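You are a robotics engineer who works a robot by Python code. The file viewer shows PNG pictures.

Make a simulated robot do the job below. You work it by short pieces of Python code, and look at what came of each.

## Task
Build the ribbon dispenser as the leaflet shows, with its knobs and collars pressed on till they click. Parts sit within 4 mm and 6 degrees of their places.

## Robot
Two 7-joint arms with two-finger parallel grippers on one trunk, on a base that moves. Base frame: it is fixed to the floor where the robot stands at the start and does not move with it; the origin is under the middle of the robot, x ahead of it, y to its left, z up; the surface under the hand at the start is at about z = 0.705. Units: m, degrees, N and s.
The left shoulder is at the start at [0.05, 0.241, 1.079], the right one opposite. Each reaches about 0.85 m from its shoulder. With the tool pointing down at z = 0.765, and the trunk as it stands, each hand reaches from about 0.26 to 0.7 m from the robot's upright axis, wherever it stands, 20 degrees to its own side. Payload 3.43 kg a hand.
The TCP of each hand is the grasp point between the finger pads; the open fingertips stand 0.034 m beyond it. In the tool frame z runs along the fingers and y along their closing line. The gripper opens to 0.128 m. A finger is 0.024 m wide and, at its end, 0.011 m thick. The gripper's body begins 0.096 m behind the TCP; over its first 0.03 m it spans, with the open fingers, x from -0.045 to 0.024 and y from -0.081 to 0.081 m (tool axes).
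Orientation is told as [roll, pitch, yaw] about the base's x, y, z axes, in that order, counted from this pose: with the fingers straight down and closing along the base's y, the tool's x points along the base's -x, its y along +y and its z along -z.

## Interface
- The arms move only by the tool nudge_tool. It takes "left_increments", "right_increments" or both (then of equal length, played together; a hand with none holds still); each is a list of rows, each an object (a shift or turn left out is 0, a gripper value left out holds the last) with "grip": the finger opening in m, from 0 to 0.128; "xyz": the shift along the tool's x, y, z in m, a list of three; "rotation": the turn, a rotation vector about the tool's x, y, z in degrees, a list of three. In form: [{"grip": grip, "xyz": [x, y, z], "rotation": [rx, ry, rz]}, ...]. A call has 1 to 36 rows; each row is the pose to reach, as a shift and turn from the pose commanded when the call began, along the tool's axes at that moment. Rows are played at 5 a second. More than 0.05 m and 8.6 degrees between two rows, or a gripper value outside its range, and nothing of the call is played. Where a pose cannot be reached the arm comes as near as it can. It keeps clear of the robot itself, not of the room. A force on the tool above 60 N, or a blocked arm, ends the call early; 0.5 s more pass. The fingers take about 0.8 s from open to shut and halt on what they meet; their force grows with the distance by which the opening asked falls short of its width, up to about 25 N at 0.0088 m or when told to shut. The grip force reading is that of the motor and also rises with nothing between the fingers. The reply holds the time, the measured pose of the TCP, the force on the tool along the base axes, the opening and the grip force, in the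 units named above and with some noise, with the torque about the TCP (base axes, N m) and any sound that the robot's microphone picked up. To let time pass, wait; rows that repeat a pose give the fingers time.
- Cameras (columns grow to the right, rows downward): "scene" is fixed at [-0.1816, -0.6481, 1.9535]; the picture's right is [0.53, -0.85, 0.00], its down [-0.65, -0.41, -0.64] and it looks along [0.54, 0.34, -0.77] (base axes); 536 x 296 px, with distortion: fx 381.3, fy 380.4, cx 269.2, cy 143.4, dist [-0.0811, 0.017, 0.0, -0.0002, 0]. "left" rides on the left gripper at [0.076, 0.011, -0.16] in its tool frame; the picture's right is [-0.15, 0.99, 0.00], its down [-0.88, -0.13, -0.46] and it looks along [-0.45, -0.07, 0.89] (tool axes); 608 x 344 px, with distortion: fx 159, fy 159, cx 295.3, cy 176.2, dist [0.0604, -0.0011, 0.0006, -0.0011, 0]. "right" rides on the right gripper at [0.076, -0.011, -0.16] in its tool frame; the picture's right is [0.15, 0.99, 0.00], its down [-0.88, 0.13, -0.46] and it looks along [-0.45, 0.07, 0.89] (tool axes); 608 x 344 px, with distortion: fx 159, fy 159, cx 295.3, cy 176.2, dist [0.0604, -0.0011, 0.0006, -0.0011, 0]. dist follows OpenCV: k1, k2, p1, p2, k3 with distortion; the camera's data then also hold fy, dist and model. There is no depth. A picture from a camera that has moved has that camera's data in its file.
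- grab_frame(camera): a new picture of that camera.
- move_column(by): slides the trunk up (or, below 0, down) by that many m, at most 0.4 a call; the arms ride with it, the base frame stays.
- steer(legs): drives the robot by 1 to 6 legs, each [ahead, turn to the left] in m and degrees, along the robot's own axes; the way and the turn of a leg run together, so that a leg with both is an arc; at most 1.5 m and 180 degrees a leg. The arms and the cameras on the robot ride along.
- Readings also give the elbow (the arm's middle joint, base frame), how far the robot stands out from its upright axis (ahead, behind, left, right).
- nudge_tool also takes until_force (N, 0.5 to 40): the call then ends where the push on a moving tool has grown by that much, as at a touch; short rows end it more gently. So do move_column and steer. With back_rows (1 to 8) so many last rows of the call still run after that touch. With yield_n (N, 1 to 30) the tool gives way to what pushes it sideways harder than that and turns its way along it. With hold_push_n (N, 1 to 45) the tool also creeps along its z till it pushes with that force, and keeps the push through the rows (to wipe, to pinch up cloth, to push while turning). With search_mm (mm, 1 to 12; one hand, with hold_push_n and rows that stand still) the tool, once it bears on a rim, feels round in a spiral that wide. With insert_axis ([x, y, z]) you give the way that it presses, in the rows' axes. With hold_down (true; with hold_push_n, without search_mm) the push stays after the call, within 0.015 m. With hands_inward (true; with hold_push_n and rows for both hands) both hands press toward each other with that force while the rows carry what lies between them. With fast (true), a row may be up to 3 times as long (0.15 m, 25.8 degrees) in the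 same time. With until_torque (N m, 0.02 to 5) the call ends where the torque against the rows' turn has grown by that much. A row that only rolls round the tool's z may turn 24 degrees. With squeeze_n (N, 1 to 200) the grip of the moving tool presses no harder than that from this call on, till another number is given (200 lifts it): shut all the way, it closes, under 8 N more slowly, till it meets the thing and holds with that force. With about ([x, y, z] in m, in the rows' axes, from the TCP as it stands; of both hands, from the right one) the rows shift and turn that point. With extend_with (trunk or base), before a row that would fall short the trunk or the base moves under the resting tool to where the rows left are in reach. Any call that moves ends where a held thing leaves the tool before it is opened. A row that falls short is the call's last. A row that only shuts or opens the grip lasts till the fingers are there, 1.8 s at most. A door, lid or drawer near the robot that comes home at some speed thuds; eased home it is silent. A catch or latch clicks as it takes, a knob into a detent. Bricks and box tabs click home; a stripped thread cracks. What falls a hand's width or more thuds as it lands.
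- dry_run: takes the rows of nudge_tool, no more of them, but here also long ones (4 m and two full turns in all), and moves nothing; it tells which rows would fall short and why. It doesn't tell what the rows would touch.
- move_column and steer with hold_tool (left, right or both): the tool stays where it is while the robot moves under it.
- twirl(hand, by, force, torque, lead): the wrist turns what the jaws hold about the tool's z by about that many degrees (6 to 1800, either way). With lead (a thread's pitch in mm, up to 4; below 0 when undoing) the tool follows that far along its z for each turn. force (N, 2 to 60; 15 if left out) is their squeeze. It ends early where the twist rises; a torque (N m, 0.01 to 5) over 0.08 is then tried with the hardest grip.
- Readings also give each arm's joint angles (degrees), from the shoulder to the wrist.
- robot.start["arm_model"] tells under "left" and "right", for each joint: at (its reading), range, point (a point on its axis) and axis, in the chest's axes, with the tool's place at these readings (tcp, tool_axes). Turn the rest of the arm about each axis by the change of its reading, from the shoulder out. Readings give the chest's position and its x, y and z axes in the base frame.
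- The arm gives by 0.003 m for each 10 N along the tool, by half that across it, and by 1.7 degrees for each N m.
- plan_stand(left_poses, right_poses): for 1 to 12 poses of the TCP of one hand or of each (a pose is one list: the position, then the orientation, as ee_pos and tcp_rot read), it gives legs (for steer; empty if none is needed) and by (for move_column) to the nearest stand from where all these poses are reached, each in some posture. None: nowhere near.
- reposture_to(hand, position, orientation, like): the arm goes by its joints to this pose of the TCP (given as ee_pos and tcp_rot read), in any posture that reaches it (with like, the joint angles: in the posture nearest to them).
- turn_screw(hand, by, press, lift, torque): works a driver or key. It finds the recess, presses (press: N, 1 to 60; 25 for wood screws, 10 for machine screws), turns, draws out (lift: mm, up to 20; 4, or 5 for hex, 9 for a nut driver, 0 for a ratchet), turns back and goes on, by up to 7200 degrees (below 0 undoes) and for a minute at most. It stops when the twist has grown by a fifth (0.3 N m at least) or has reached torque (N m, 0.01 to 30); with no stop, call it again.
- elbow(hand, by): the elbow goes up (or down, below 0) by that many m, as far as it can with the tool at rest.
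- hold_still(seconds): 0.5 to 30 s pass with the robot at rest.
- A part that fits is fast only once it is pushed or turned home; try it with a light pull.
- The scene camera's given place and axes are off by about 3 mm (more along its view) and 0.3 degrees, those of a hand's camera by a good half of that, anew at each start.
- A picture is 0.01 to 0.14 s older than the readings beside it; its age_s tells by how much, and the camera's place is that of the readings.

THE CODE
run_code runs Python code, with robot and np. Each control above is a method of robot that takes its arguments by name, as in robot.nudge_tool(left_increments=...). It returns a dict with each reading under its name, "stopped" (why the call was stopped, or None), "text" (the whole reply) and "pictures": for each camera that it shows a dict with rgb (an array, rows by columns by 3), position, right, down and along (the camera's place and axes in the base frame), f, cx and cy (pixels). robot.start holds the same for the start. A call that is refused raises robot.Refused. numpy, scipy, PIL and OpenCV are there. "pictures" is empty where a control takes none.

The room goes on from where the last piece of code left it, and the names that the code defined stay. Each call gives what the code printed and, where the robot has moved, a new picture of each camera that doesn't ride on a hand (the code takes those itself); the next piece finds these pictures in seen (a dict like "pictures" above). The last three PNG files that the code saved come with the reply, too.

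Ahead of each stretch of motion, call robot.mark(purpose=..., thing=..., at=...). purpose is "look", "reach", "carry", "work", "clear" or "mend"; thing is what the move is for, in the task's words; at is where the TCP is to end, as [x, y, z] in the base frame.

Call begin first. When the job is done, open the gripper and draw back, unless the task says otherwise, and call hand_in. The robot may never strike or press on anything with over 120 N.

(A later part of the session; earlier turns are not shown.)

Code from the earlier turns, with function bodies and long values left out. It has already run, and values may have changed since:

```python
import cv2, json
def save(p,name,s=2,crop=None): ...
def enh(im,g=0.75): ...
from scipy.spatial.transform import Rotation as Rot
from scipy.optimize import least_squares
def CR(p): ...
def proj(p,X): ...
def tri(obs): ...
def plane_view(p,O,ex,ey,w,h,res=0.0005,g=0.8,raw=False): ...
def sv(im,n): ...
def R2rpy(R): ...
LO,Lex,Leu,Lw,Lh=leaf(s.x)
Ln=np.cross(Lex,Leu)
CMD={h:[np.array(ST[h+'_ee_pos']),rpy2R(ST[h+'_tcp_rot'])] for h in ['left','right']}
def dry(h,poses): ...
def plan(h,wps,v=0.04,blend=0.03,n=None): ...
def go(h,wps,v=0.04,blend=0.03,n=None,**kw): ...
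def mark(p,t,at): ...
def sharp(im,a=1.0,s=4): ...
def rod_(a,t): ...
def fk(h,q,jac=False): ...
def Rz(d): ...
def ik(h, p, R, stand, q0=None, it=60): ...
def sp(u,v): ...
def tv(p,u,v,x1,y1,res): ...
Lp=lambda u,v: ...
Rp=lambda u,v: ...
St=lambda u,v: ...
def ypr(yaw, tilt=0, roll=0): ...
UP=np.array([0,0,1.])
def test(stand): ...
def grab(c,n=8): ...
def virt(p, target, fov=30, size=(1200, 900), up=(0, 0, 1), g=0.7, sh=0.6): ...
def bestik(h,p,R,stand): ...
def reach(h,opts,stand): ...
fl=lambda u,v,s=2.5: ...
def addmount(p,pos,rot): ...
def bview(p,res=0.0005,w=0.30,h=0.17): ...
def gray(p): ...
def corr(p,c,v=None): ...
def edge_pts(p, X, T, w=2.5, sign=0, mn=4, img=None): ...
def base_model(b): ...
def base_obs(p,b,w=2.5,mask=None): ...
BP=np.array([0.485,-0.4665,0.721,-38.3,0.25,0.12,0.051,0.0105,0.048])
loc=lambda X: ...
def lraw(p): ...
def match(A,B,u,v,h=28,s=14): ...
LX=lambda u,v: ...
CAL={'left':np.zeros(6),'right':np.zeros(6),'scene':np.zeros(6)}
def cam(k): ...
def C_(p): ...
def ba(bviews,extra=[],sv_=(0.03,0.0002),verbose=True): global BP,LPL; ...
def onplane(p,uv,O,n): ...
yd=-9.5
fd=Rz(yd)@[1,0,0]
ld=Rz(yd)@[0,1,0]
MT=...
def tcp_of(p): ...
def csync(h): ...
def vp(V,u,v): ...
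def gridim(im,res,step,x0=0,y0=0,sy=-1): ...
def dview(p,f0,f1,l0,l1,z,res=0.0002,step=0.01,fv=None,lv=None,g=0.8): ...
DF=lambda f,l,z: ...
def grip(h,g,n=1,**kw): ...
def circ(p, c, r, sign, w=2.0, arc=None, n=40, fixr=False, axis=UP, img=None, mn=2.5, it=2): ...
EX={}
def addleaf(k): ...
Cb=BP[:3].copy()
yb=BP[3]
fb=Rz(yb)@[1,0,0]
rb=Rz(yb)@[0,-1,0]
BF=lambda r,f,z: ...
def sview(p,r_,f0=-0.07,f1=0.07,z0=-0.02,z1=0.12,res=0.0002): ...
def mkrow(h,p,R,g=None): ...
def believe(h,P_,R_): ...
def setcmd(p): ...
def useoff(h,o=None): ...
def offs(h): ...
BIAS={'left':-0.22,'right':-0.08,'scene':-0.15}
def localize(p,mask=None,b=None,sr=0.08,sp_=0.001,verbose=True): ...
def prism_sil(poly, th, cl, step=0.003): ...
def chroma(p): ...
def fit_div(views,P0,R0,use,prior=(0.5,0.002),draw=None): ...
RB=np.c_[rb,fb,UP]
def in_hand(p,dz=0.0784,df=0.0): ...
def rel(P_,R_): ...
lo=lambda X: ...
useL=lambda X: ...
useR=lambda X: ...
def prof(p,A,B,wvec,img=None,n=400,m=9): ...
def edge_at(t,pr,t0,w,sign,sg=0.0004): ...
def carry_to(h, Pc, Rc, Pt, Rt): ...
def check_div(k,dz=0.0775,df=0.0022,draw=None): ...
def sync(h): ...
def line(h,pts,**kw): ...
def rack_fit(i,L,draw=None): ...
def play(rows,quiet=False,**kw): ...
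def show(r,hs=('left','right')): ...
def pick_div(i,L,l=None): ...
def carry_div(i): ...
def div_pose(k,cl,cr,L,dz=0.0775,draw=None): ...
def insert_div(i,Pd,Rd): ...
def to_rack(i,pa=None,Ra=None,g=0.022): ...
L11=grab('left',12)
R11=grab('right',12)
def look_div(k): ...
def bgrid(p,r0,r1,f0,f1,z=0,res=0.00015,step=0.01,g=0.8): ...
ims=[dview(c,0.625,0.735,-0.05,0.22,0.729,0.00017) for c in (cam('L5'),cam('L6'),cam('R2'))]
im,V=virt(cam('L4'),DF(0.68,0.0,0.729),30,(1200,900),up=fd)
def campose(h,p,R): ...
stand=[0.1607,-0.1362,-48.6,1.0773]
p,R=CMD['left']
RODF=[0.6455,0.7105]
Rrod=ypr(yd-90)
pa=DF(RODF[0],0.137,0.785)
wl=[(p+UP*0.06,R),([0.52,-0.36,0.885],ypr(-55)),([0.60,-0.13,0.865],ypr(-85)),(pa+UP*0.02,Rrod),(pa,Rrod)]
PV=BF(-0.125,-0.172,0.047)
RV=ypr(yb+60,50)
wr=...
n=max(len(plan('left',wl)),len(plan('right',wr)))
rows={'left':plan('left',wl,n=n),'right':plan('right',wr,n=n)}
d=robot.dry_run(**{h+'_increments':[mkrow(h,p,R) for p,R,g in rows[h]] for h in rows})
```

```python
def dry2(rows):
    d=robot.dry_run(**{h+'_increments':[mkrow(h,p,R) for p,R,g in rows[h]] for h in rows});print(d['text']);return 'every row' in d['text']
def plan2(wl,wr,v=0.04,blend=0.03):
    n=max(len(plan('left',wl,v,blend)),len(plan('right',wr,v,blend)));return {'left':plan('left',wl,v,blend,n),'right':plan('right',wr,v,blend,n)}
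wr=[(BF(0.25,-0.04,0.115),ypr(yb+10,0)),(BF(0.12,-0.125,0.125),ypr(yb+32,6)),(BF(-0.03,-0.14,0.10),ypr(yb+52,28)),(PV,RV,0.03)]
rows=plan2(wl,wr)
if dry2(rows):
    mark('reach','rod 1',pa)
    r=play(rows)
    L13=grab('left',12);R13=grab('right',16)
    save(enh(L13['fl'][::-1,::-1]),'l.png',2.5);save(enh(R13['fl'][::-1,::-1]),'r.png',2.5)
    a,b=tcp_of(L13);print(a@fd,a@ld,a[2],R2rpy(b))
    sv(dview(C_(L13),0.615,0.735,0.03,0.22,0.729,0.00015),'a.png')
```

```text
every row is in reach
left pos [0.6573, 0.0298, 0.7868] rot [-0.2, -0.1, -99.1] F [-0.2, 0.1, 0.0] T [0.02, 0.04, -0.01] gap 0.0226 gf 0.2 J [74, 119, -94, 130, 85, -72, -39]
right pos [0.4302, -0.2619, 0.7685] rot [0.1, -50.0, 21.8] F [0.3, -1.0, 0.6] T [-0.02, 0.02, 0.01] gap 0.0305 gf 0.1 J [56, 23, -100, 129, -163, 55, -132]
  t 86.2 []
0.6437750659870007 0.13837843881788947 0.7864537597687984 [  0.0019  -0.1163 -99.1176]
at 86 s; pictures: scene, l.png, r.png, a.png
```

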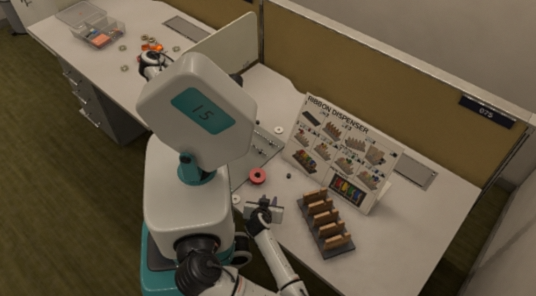

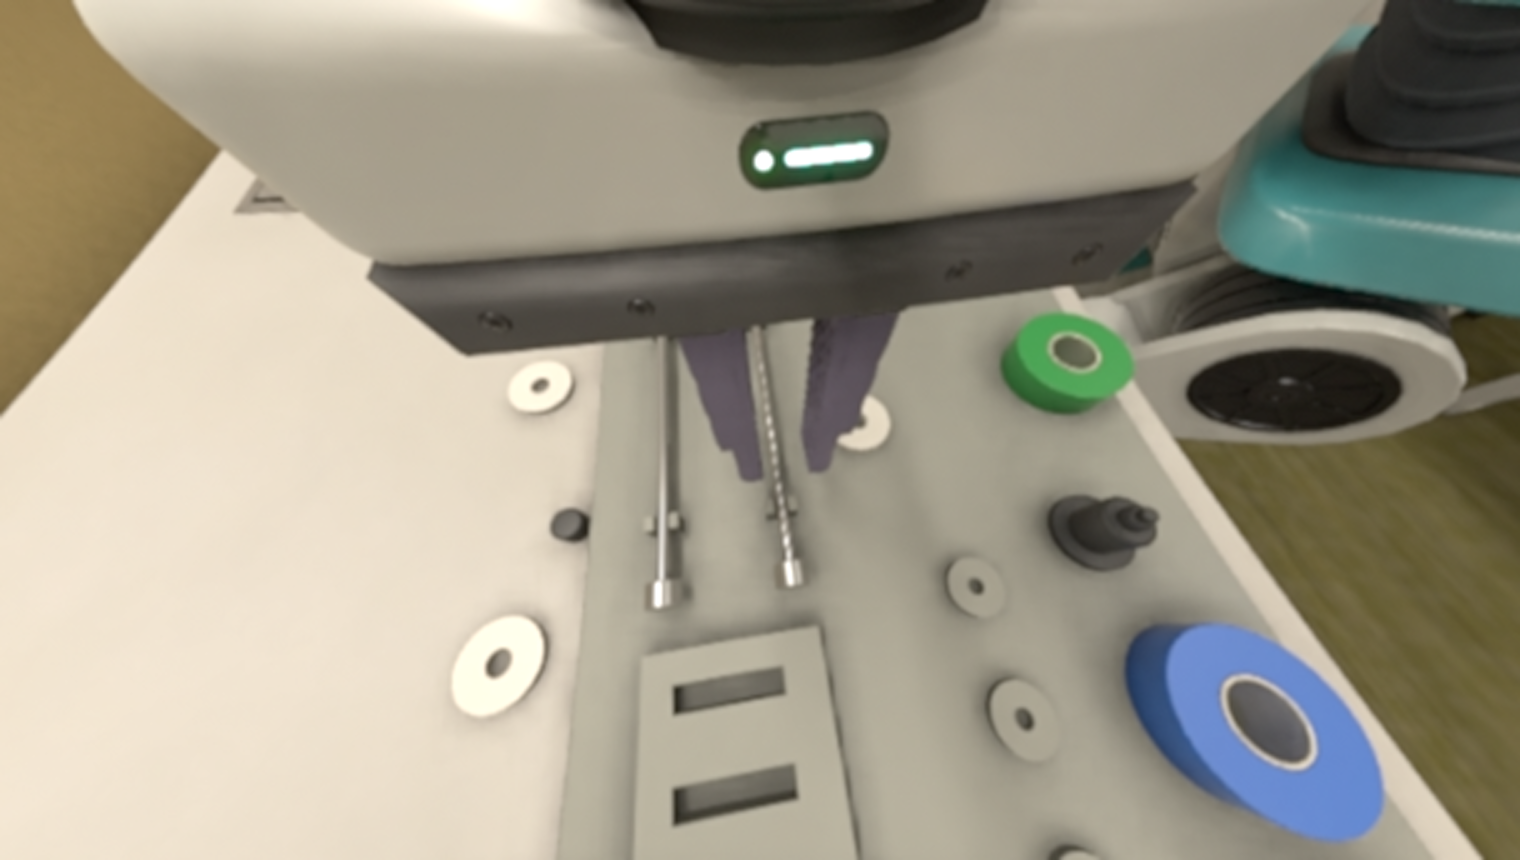

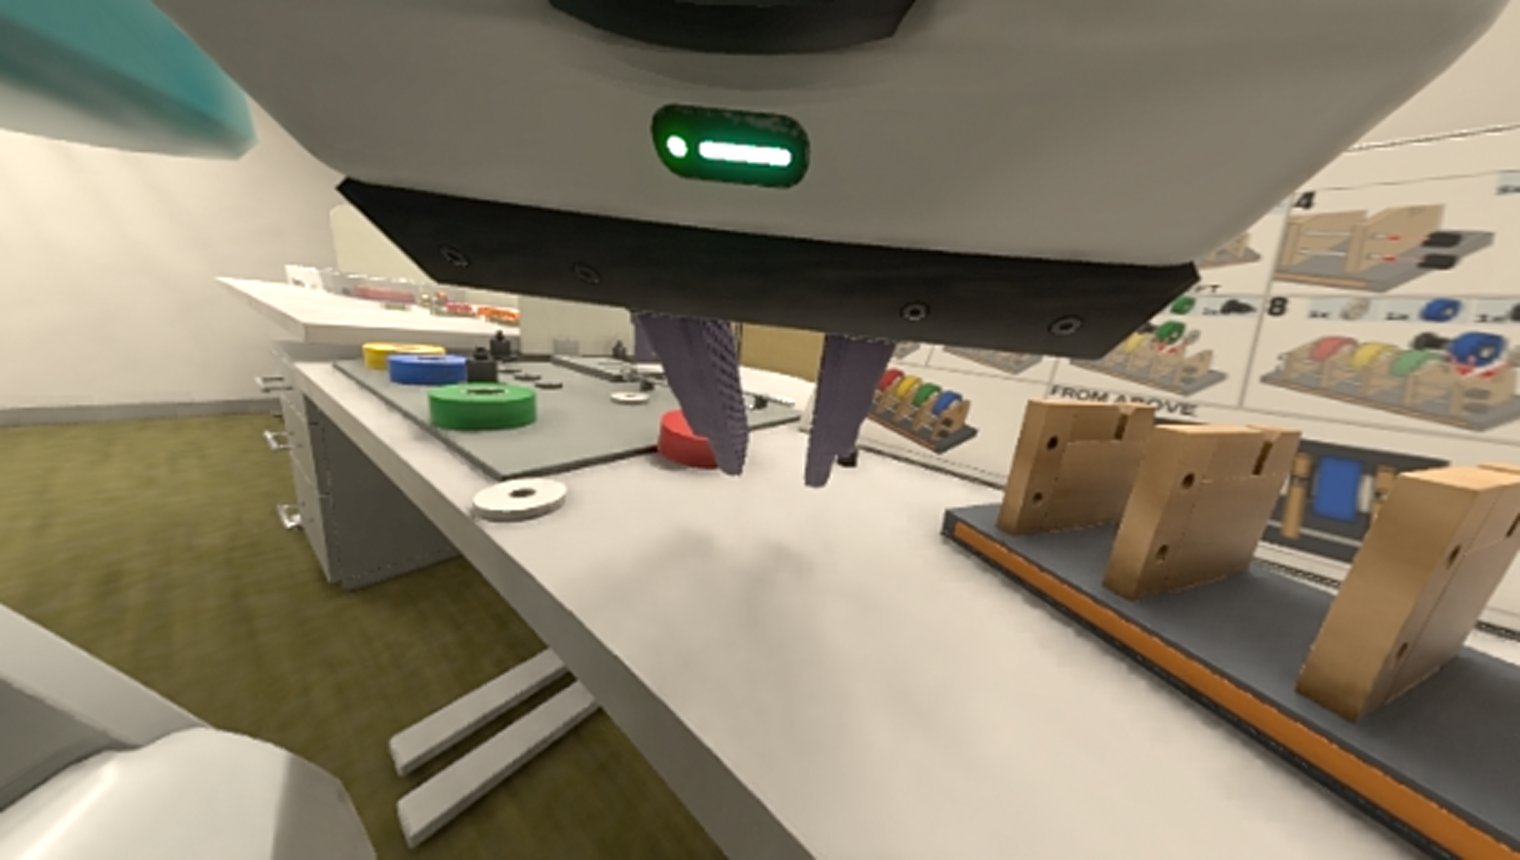

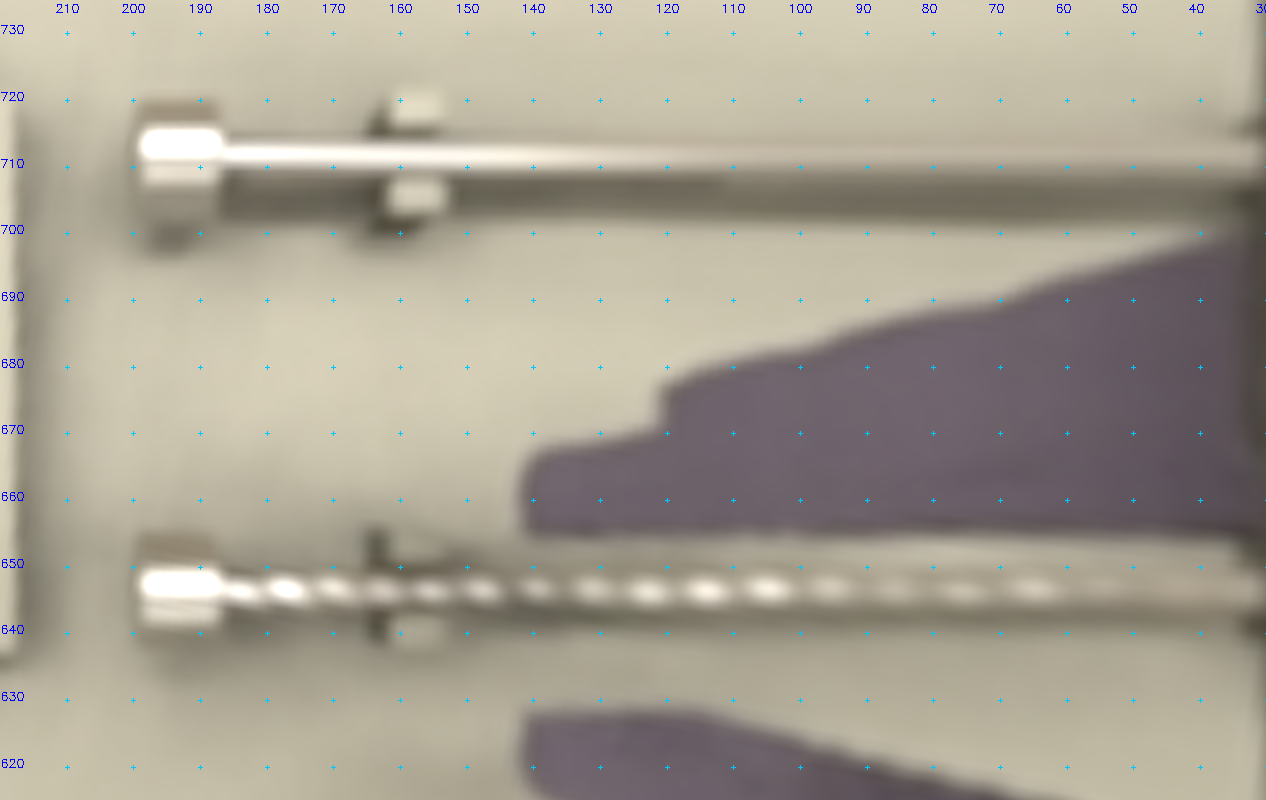

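```python
setcmd(L13);pg=DF(0.6462,0.1375,0.751)
mark('reach','rod 1',pg)
r=go('left',[(pg,Rrod)],v=0.018);r=grip('left',0.0)
L14=grab('left',12);a,b=tcp_of(L14);print(a@fd,a@ld,a[2],R2rpy(b))
assert 0.002<r['left_finger_gap']<0.007
Rin=ypr(yb-90)
HF=-0.039
ph=BF(-0.101-0.1635-0.014,HF,0.020+0.022+0.002)
useoff('left');p,R=CMD['left']
wp=[(p+UP*0.035,R),([0.64,-0.09,0.80],ypr(-112)),(ph-rb*0.012+UP*0.025,Rin),(ph,Rin)]
rows={'left':plan('left',wp,0.03,0.015)}
if dry2(rows):
    mark('carry','rod 1',ph)
    r=play(rows)
    L15=grab('left',16);R15=grab('right',20);S15=grab('scene',24)
    save(enh(L15['fl'][::-1,::-1]),'l.png',2.5);save(enh(R15['fl'][::-1,::-1]),'r.png',2.5)
    a,b=tcp_of(L15);print((a-Cb)@RB,R2rpy(b))
```

```text
left pos [0.6585, 0.0283, 0.7507] rot [0.2, 0.3, -99.6] F [-0.8, 0.2, -0.2] T [0.01, -0.02, 0.01] gap 0.0226 gf 0.0 J [71, 115, -99, 128, 79, -65, -36]
  t 87.2 []
left pos [0.6587, 0.0283, 0.75] rot [0.3, 0.3, -99.6] F [0.6, 0.0, -0.4] T [0.0, -0.01, 0.02] gap 0.0052 gf 24.8 J [71, 115, -99, 128, 79, -65, -36]
  t 88.0 []
0.6455200581404916 0.13743501463982483 0.7505192731038623 [  0.2656   0.327  -99.5609]
every row is in reach
left pos [0.6268, -0.2243, 0.7672] rot [0.1, 0.1, -127.9] F [0.2, 0.0, -0.5] T [0.03, -0.03, -0.03] gap 0.0052 gf 25.1 J [76, 67, -90, 120, 78, -82, -25]
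  t 90.8 []
[-0.2785 -0.0425  0.0426] [  -0.0903    0.2436 -127.9979]
at 91 s; pictures: scene, l.png, r.png
```

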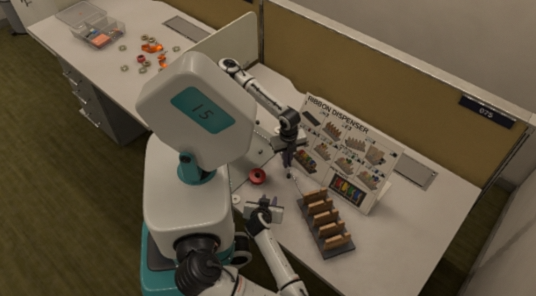

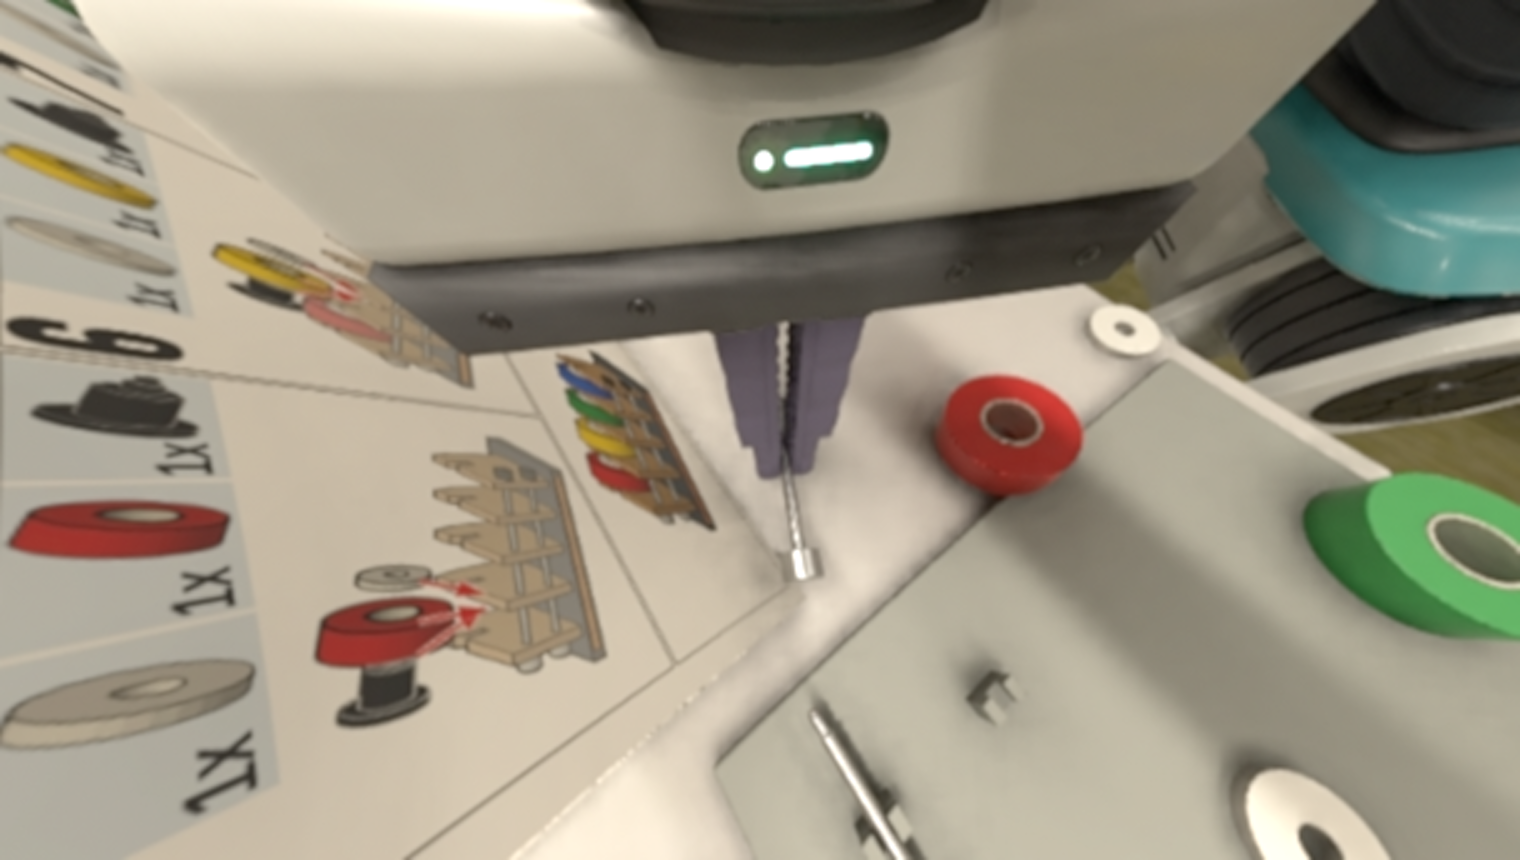

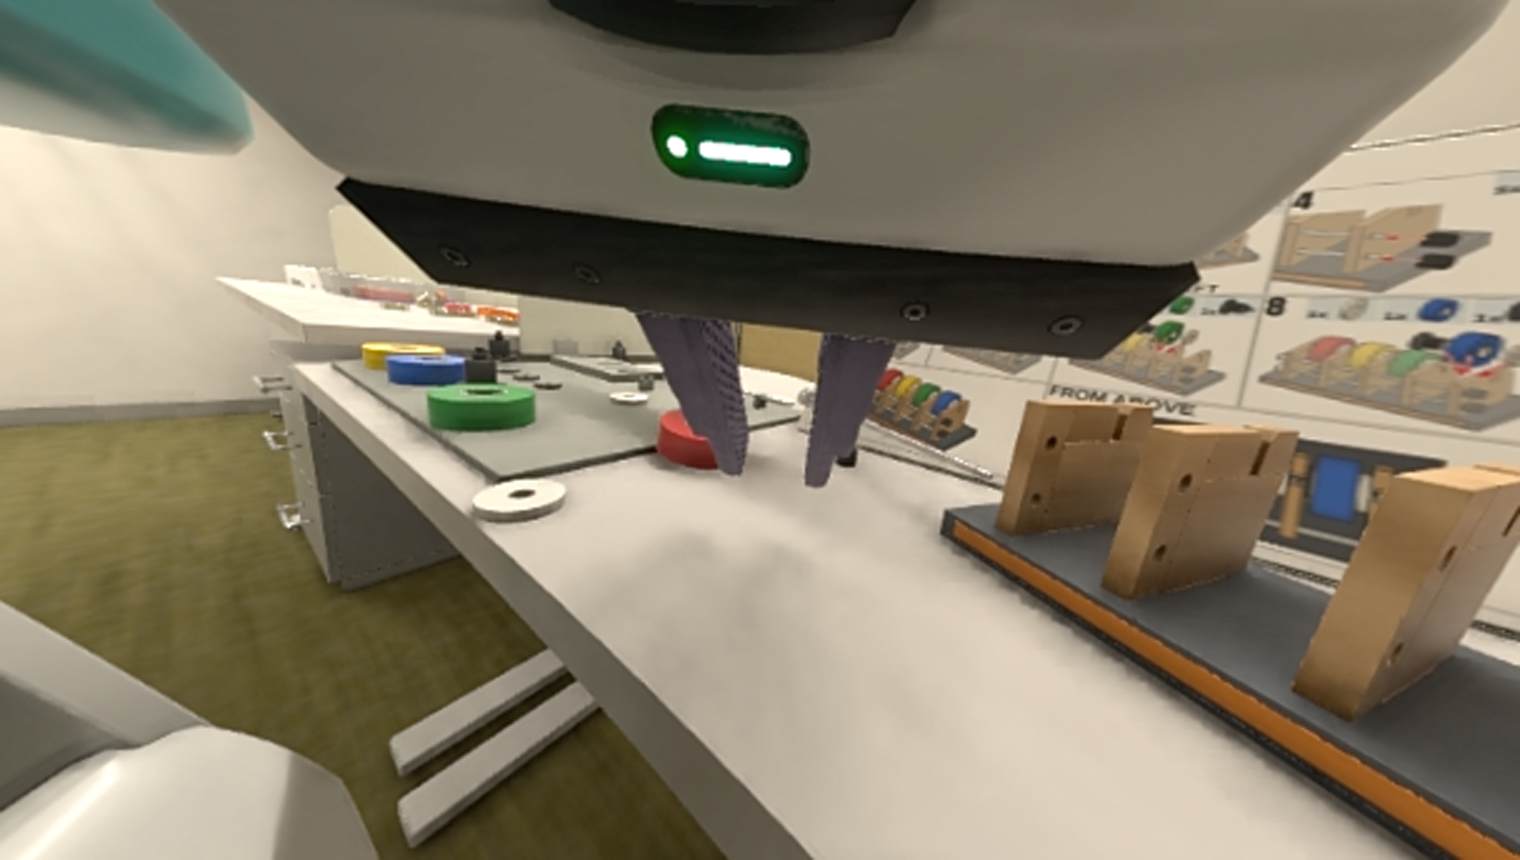

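```python
# fixed map from the adjustment
LOc=LO+Ln*LPL[2];Lnc=Ln+LPL[0]*Lex+LPL[1]*Leu;Lnc/=np.linalg.norm(Lnc);Lexc=Lex-Lnc*(Lex@Lnc);Lexc/=np.linalg.norm(Lexc);Leuc=np.cross(Lnc,Lexc)
Lc0=LO+0.2*Lex+0.15*Leu+Ln*LPL[2];LTL=Lc0-0.2*Lexc+(Lh-0.15)*Leuc
def lraw2(c): return cv2.GaussianBlur(plane_view(c,LTL,Lexc,-Leuc,Lw,Lh,0.0005,raw=True),(0,0),3.0)
LREF={k:lraw2(cam(k)) for k in ['R1','R2','R4','L4','L5']}
LX2=lambda u,v: LTL+u*0.0005*Lexc-v*0.0005*Leuc
FMAP={}
for n,e in EX.items():
    if len(e)>1: X,er=tri([(cam(k),uv) for k,uv in e.items()]);FMAP[n]=X;print(n,X.round(4),np.abs(er).max())
def leaf_obs(c):
    B=lraw2(c);X=[];U=[]
    for v in range(44,555,30):
        for u in range(44,795,30):
            ds=[d for d in (match(A,B,u,v) for A in LREF.values()) if d is not None]
            if ds: d=np.mean(ds,0);X.append(LX2(u,v));U.append(proj(c,LX2(u+d[0],v+d[1])))
    return np.array(X).reshape(-1,3),np.array(U).reshape(-1,2)
RAD=dict(col=0.0055,st=0.0037,red=0.0122,gre=0.0122,blu=0.0122,yel=0.0122)
def locate(p,base=None,leaf=True,feats=None,holes=[],sr=0.1,sp_=0.0012,verbose=True):
    q=C_(p);v=np.zeros(6);Xb=base_model(BP)[0]
    for it in range(2):
        c=corr(q,v);X,U=leaf_obs(c) if leaf else (np.zeros((0,3)),np.zeros((0,2)));W=[0.5]*len(X);nm=[]
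        for n in (FMAP if feats is None else feats):
            r_=RAD[n[:2] if n[:2]=='st' else n[:3]];o=circ(c,FMAP[n],r_,1,2.5)
            if o is not None and o[2]<0.15 and o[3]>0.85 and np.linalg.norm(o[0]-FMAP[n])<0.004 and abs(o[1]-r_)<0.0015: X=np.r_[X,[FMAP[n]]];U=np.r_[U,[proj(c,o[0])]];W.append(0.15);nm.append(n)
        for H in holes:
            o=circ(c,H,0.00375,1,2.0,axis=rb,n=24)
            if o is not None and o[2]<0.2 and o[3]>0.7: X=np.r_[X,[H]];U=np.r_[U,[proj(c,o[0])]];W.append(0.3);nm.append('hole')
        W=np.array(W);ob=base_obs(c,BP,2.0,base) if base is not None else None
        def f(v):
            c=corr(q,v);R=[v/np.r_[[np.radians(sr)]*3,[sp_]*3]]
            if len(X): R.append(((proj(c,X).reshape(-1,2)-U)/W[:,None]).ravel())
            if ob is not None and len(ob['i']): R.append((((proj(c,Xb[ob['i']]).reshape(-1,2)-ob['e'])*ob['n']).sum(1)+BIAS[p['cam']]*ob['sg'])/0.35)
            return np.concatenate(R)
        s=least_squares(f,v,loss='soft_l1',x_scale=0.001);v=s.x
    out=corr(q,v);out['v']=v
    if verbose: print('locate',p['cam'],len(X),nm,'base pts',0 if ob is None else len(ob['i']),'med',np.median(abs(s.fun)).round(2),'rot',np.degrees(v[:3]).round(2),'shift (r,f,z)',((out['position']-q['position'])@RB*1000).round(2))
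    return out
def tcp_c(c):
    # tool pose from a located camera
    h=c['cam'];t,M=MT[h];Mc=M@Rot.from_rotvec(CAL[h][:3]).as_matrix();tc=t+M@CAL[h][3:];R=CR(c)@Mc.T;return c['position']-R@tc,R
cl=locate(L15);cr=locate(R15,base=lambda X:(lo(X)[0]<-0.103))
a,b=tcp_c(cl);print('tcp',(a-Cb)@RB,'rot',Rot.from_matrix(RB.T@b@Rin.T@RB).as_rotvec(degrees=True))
def fview(p,f,r0,r1,z0,z1,res=0.00012,step=0.005,g=0.8): return gridim(plane_view(p,BF(r0,f,z1),rb,-UP,r1-r0,z1-z0,res,g),res,step,r0,z1)
sv(fview(cr,HF-0.003,-0.22,-0.03,-0.005,0.075),'a.png')
sv(bgrid(cl,-0.36,-0.19,-0.07,-0.01,0.021,0.00012,0.005),'b.png')
sv(np.hstack([gridim(plane_view(cr,BF(r_,-0.06,0.075),fb,-UP,0.05,0.08,0.0001),0.0001,0.005,-0.06,0.075) for r_ in (-0.091,-0.043,0.005)]),'c.png')
```

```text
col1 [0.5985 0.0077 0.7209] 0.1
st1 [0.5779 0.1153 0.7203] 0.1
st2 [0.5867 0.1684 0.7199] 0.0
st3 [0.5956 0.2216 0.7201] 0.0
col2 [ 0.4    -0.13    0.7136] 0.2
col3 [0.8159 0.074  0.7129] 0.1
col4 [ 0.7924 -0.0863  0.7131] 0.3
red [ 0.5269 -0.1493  0.734 ] 0.1
green [0.4583 0.011  0.738 ] 0.1
blue [0.5037 0.1871 0.738 ] 0.0
yellow [0.518  0.2736 0.738 ] 0.1
locate left 71 ['col2'] base pts 0 med 0.23 rot [-0.05  0.01 -0.01] shift (r,f,z) [1.24 1.43 1.4 ]
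locate right 96 ['col2', 'green'] base pts 7 med 0.14 rot [-0.02 -0.04  0.05] shift (r,f,z) [-0.25 -0.29  1.09]
tcp [-0.2771 -0.041   0.044 ] rot [-0.0919  0.1971  0.4118]
at 91 s; pictures: a.png, b.png, c.png
```

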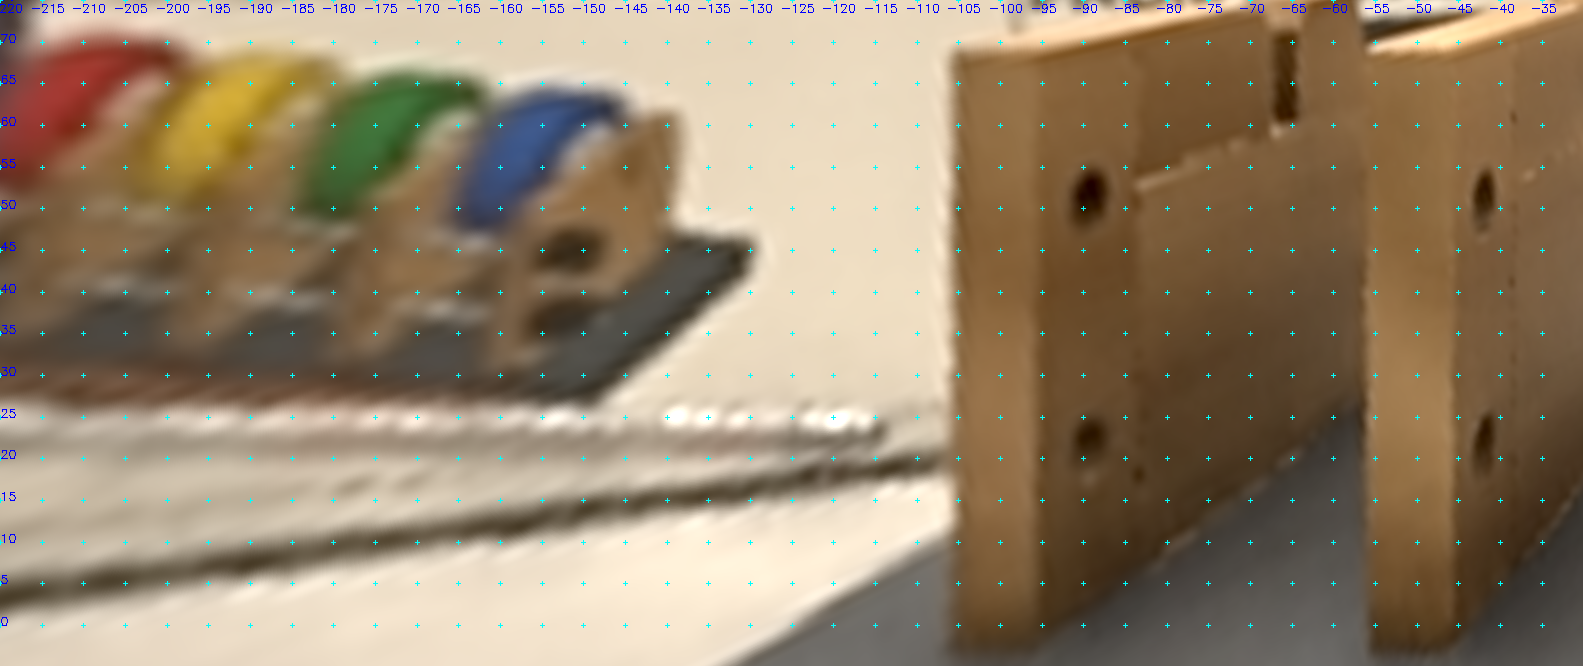

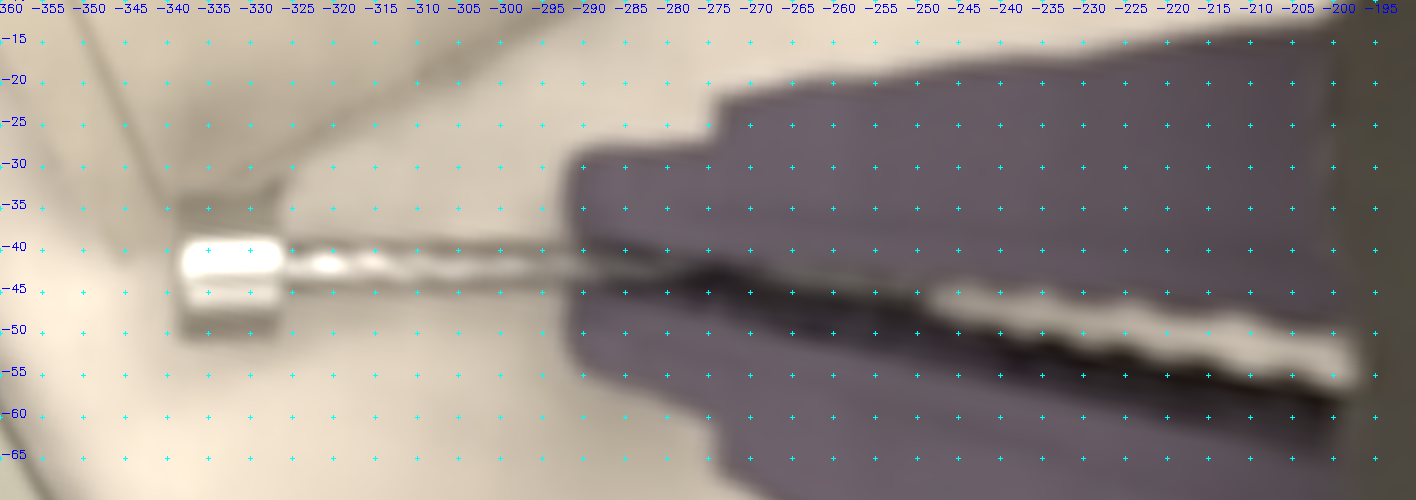

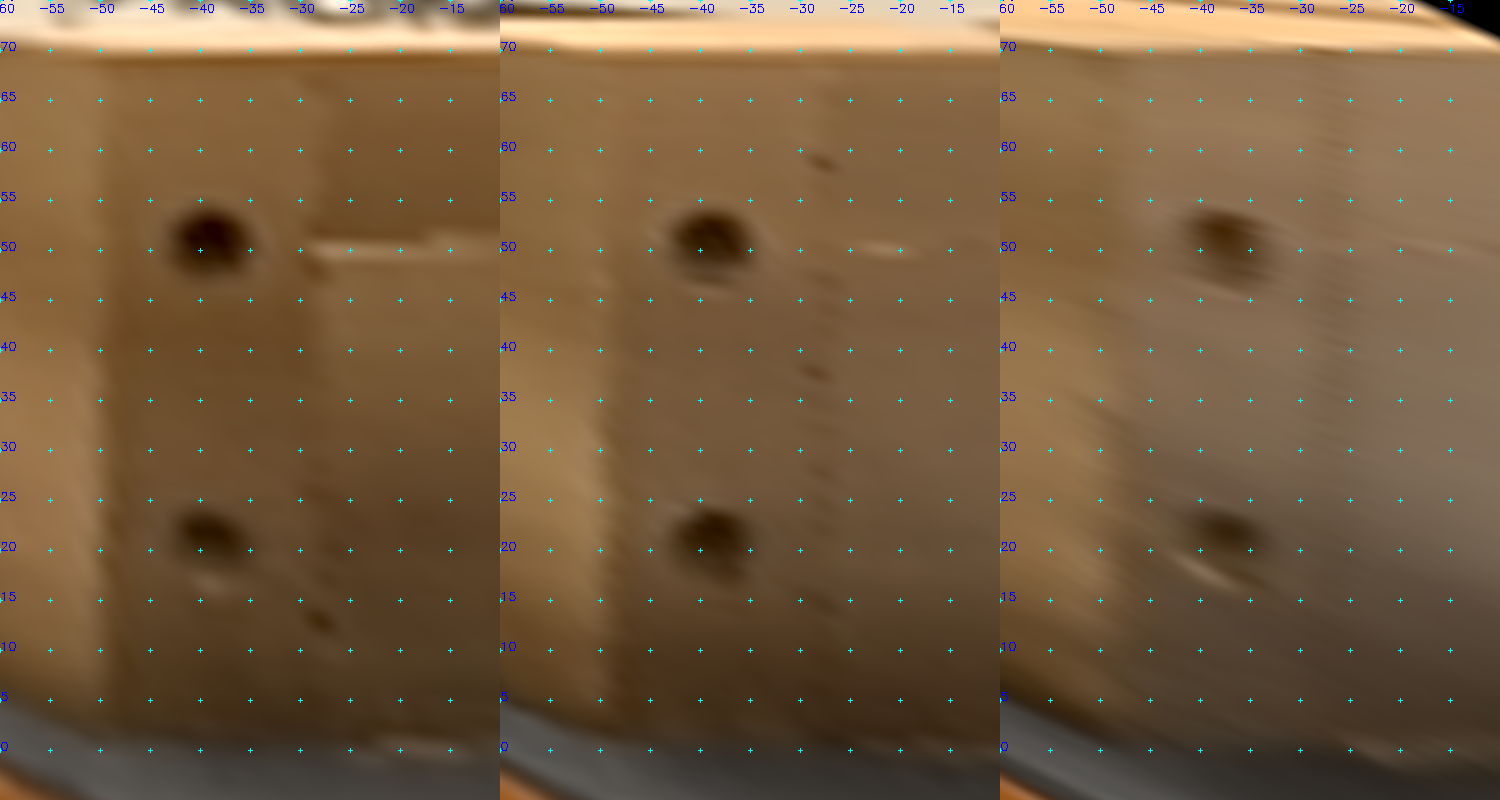

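```python
cr0=locate(R13,base=lambda X:(lo(X)[0]<-0.103))
def rod_line(c,c0,f,zc,rs,name='a.png'):
    r0,r1=min(rs)-0.015,max(rs)+0.025;res=0.0002;z1=zc+0.012
    A=plane_view(c,BF(r0,f,z1),rb,-UP,r1-r0,0.024,res,raw=True);B=plane_view(c0,BF(r0,f,z1),rb,-UP,r1-r0,0.024,res,raw=True)
    B=B*np.median(A/np.maximum(B,1),axis=(0,1));D=(A-B).mean(2);out=[]
    im=np.vstack([enh(A),enh(B),np.clip(128+D*4,0,255).astype(np.uint8)[...,None].repeat(3,2)]);im=cv2.resize(im,None,fx=2,fy=2)
    for z in np.arange(np.ceil((z1-0.024)/0.002)*0.002,z1,0.002):
        for k in range(3):
            y=int((z1-z)/res*2)+k*2*A.shape[0];cv2.putText(im,'%d'%round(z*1000),(0,y+4),0,0.4,(255,0,0),1)
            for x in range(30,im.shape[1],100): cv2.line(im,(x,y),(x+5,y),(0,255,255),1)
    for r_ in np.arange(np.ceil(r0/0.01)*0.01,r1,0.01): cv2.putText(im,'%d'%round(r_*1000),(int((r_-r0)/res*2)-15,12),0,0.4,(255,0,0),1)
    sv(im,name)
rod_line(cr,cr0,-0.0405,0.023,[-0.21,-0.125])
cs=locate(S15,base=lambda X:(abs(lo(X)[0])>0.11)|(lo(X)[1]>0.055),sr=0.03,sp_=0.0005)
sv(bgrid(cs,-0.26,-0.06,-0.08,0.0,0.023,0.00015,0.005),'b.png')
```

```text
locate right 97 ['col2', 'green'] base pts 5 med 0.14 rot [-0.03  0.    0.06] shift (r,f,z) [-0.33  0.18  0.29]
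locate scene 260 ['col2'] base pts 35 med 0.14 rot [-0.   -0.    0.01] shift (r,f,z) [ 0.11 -0.11  0.18]
at 91 s; pictures: a.png, b.png
```

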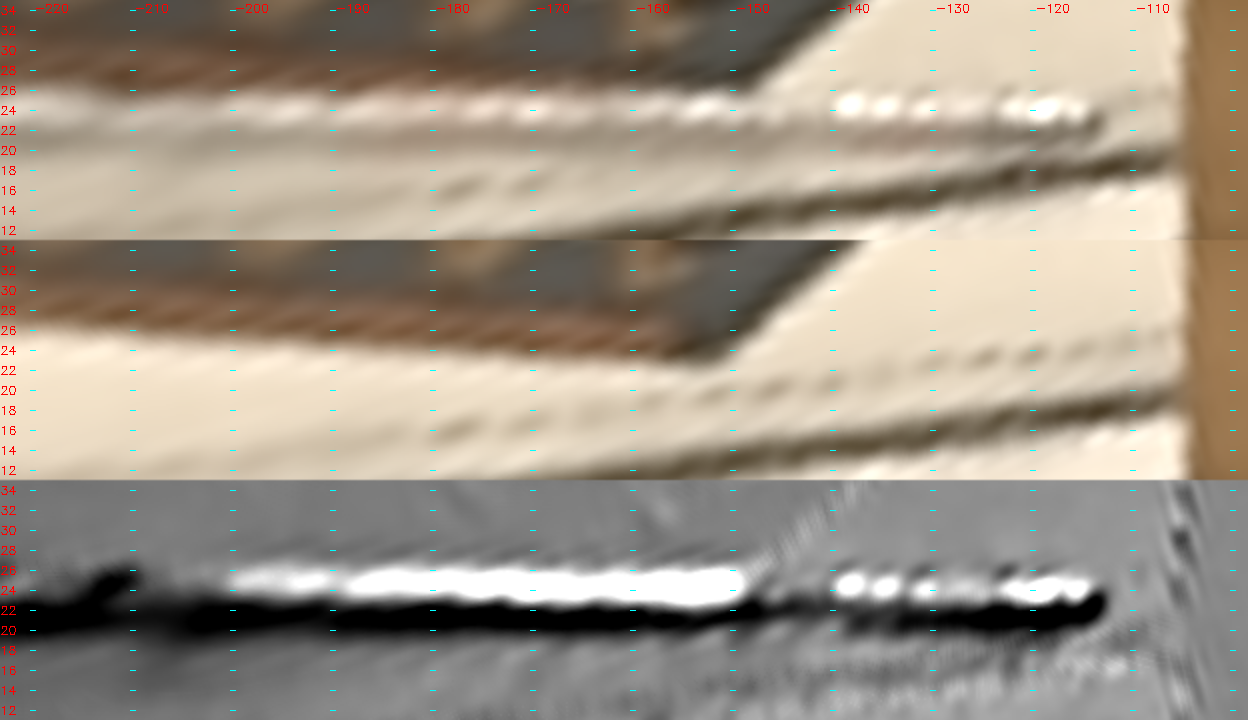

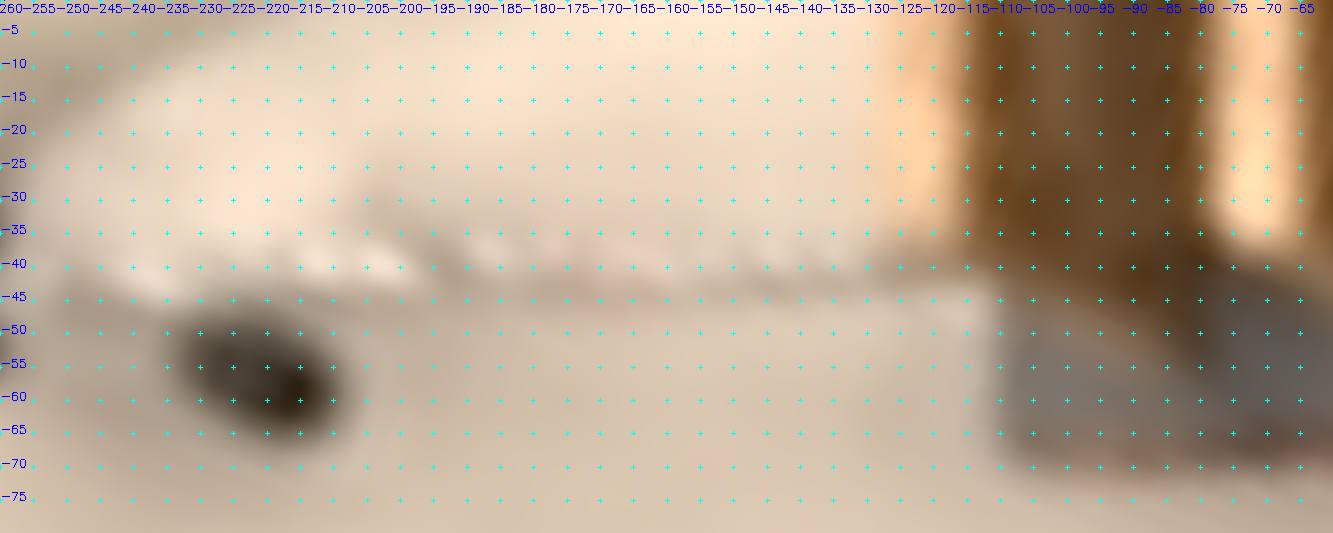

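```python
def adj(h,dr=0,df=0,dz=0,wr=0,wf=0,wz=0):
    p,R=CMD[h];return p+rb*dr+fb*df+UP*dz,Rot.from_rotvec(rb*wr+fb*wf+UP*wz,degrees=True).as_matrix()@R
p,R=adj('left',0.003,0.0024,-0.0032,0,-0.17,-0.4)
mark('work','rod 1',p+rb*0.14)
r=go('left',[(p,R)],n=2)
def rod_check(zc,rs=[-0.21,-0.12],show_l=True):
    L=grab('left',12);Rr=grab('right',16)
    cl=locate(L,base=lambda X:(lo(X)[0]<-0.103));cr=locate(Rr,base=lambda X:(lo(X)[0]<-0.103))
    a,b=tcp_c(cl);w=Rot.from_matrix(RB.T@b@Rin.T@RB).as_rotvec(degrees=True);t=(a-Cb)@RB;print('tcp',(t*1000).round(1),'rot',w.round(2),'tip f',round(t[1]*1000+163*np.radians(w[2])-22*np.radians(-w[0]),1))
    rod_line(cr,cr0,HF,zc,rs)
    sv(bgrid(cl,t[0]-0.08,t[0]+0.1,-0.07,-0.01,zc,0.00012,0.005),'b.png')
    globals().update(cl=cl,cr=cr,Llast=L,Rlast=Rr)
rod_check(0.02)
```

```text
left pos [0.6262, -0.2277, 0.7656] rot [0.0, 0.3, -128.4] F [-0.1, 0.4, -0.3] T [-0.04, 0.01, 0.0] gap 0.0052 gf 25.3 J [76, 66, -90, 119, 78, -82, -26]
  t 91.6 []
locate left 71 ['col2'] base pts 0 med 0.25 rot [-0.05 -0.13  0.01] shift (r,f,z) [ 1.62 -0.32  0.24]
locate right 95 ['col2', 'green'] base pts 7 med 0.14 rot [-0.02 -0.02  0.06] shift (r,f,z) [-0.13 -0.2   1.15]
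tcp [-274.1  -39.1   41.2] rot [-0.09  0.26 -0.06] tip f -39.3
at 92 s; pictures: scene, a.png, b.png
```

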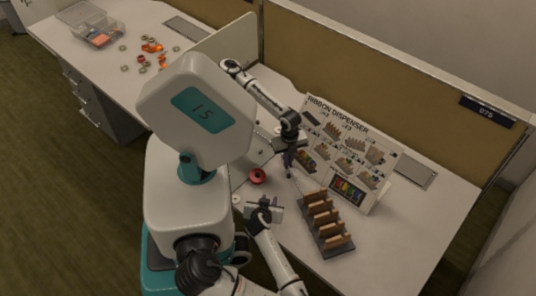

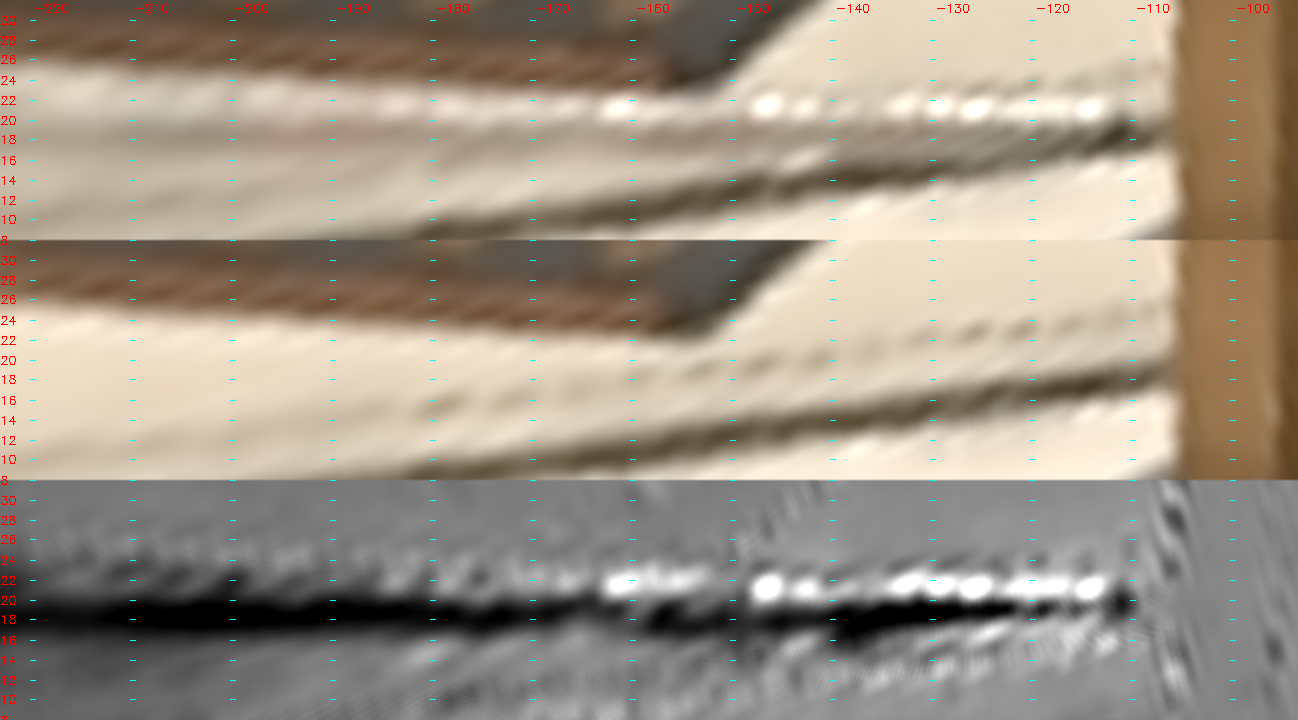

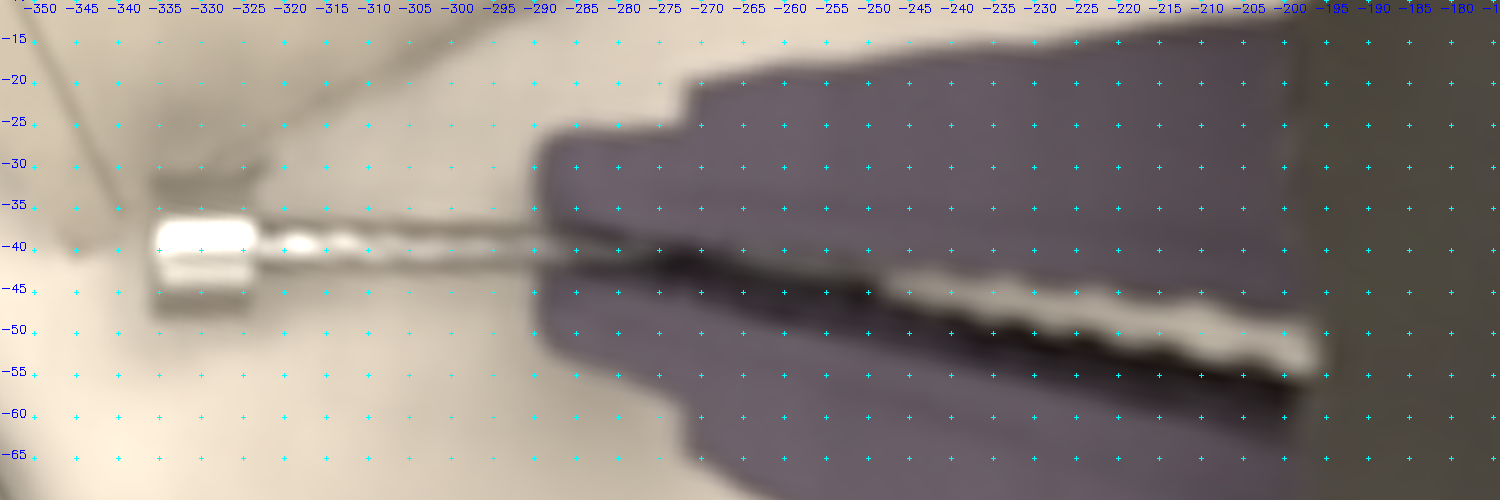

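```python
def push_line(h,d,step=0.005,first=None,**kw):
    p=CMD[h][0]+(0 if first is None else first);L=np.linalg.norm(d);n=int(np.ceil(L/step))
    return line(h,[p+d*(k+1)/n for k in range(n)],**kw)
r=push_line('left',rb*0.05,first=fb*0.0003,until_force=3)
rod_check(0.02,[-0.15,-0.06])
```

```text
left pos [0.5961, -0.2672, 0.7645] rot [-0.1, 0.1, -128.6] F [0.1, 0.0, -1.2] T [0.04, -0.03, 0.0] gap 0.0052 gf 24.7 J [75, 57, -89, 118, 78, -84, -19]
  t 94.0 []
locate left 83 ['col2'] base pts 0 med 0.21 rot [ 0.06 -0.07  0.06] shift (r,f,z) [2.56 0.76 0.23]
locate right 87 ['col2', 'green'] base pts 7 med 0.15 rot [-0.02 -0.05  0.06] shift (r,f,z) [-0.35 -0.29  1.09]
tcp [-224.1  -38.2   41.9] rot [-0.18  0.   -0.41] tip f -39.5
at 94 s; pictures: scene, a.png, b.png
```

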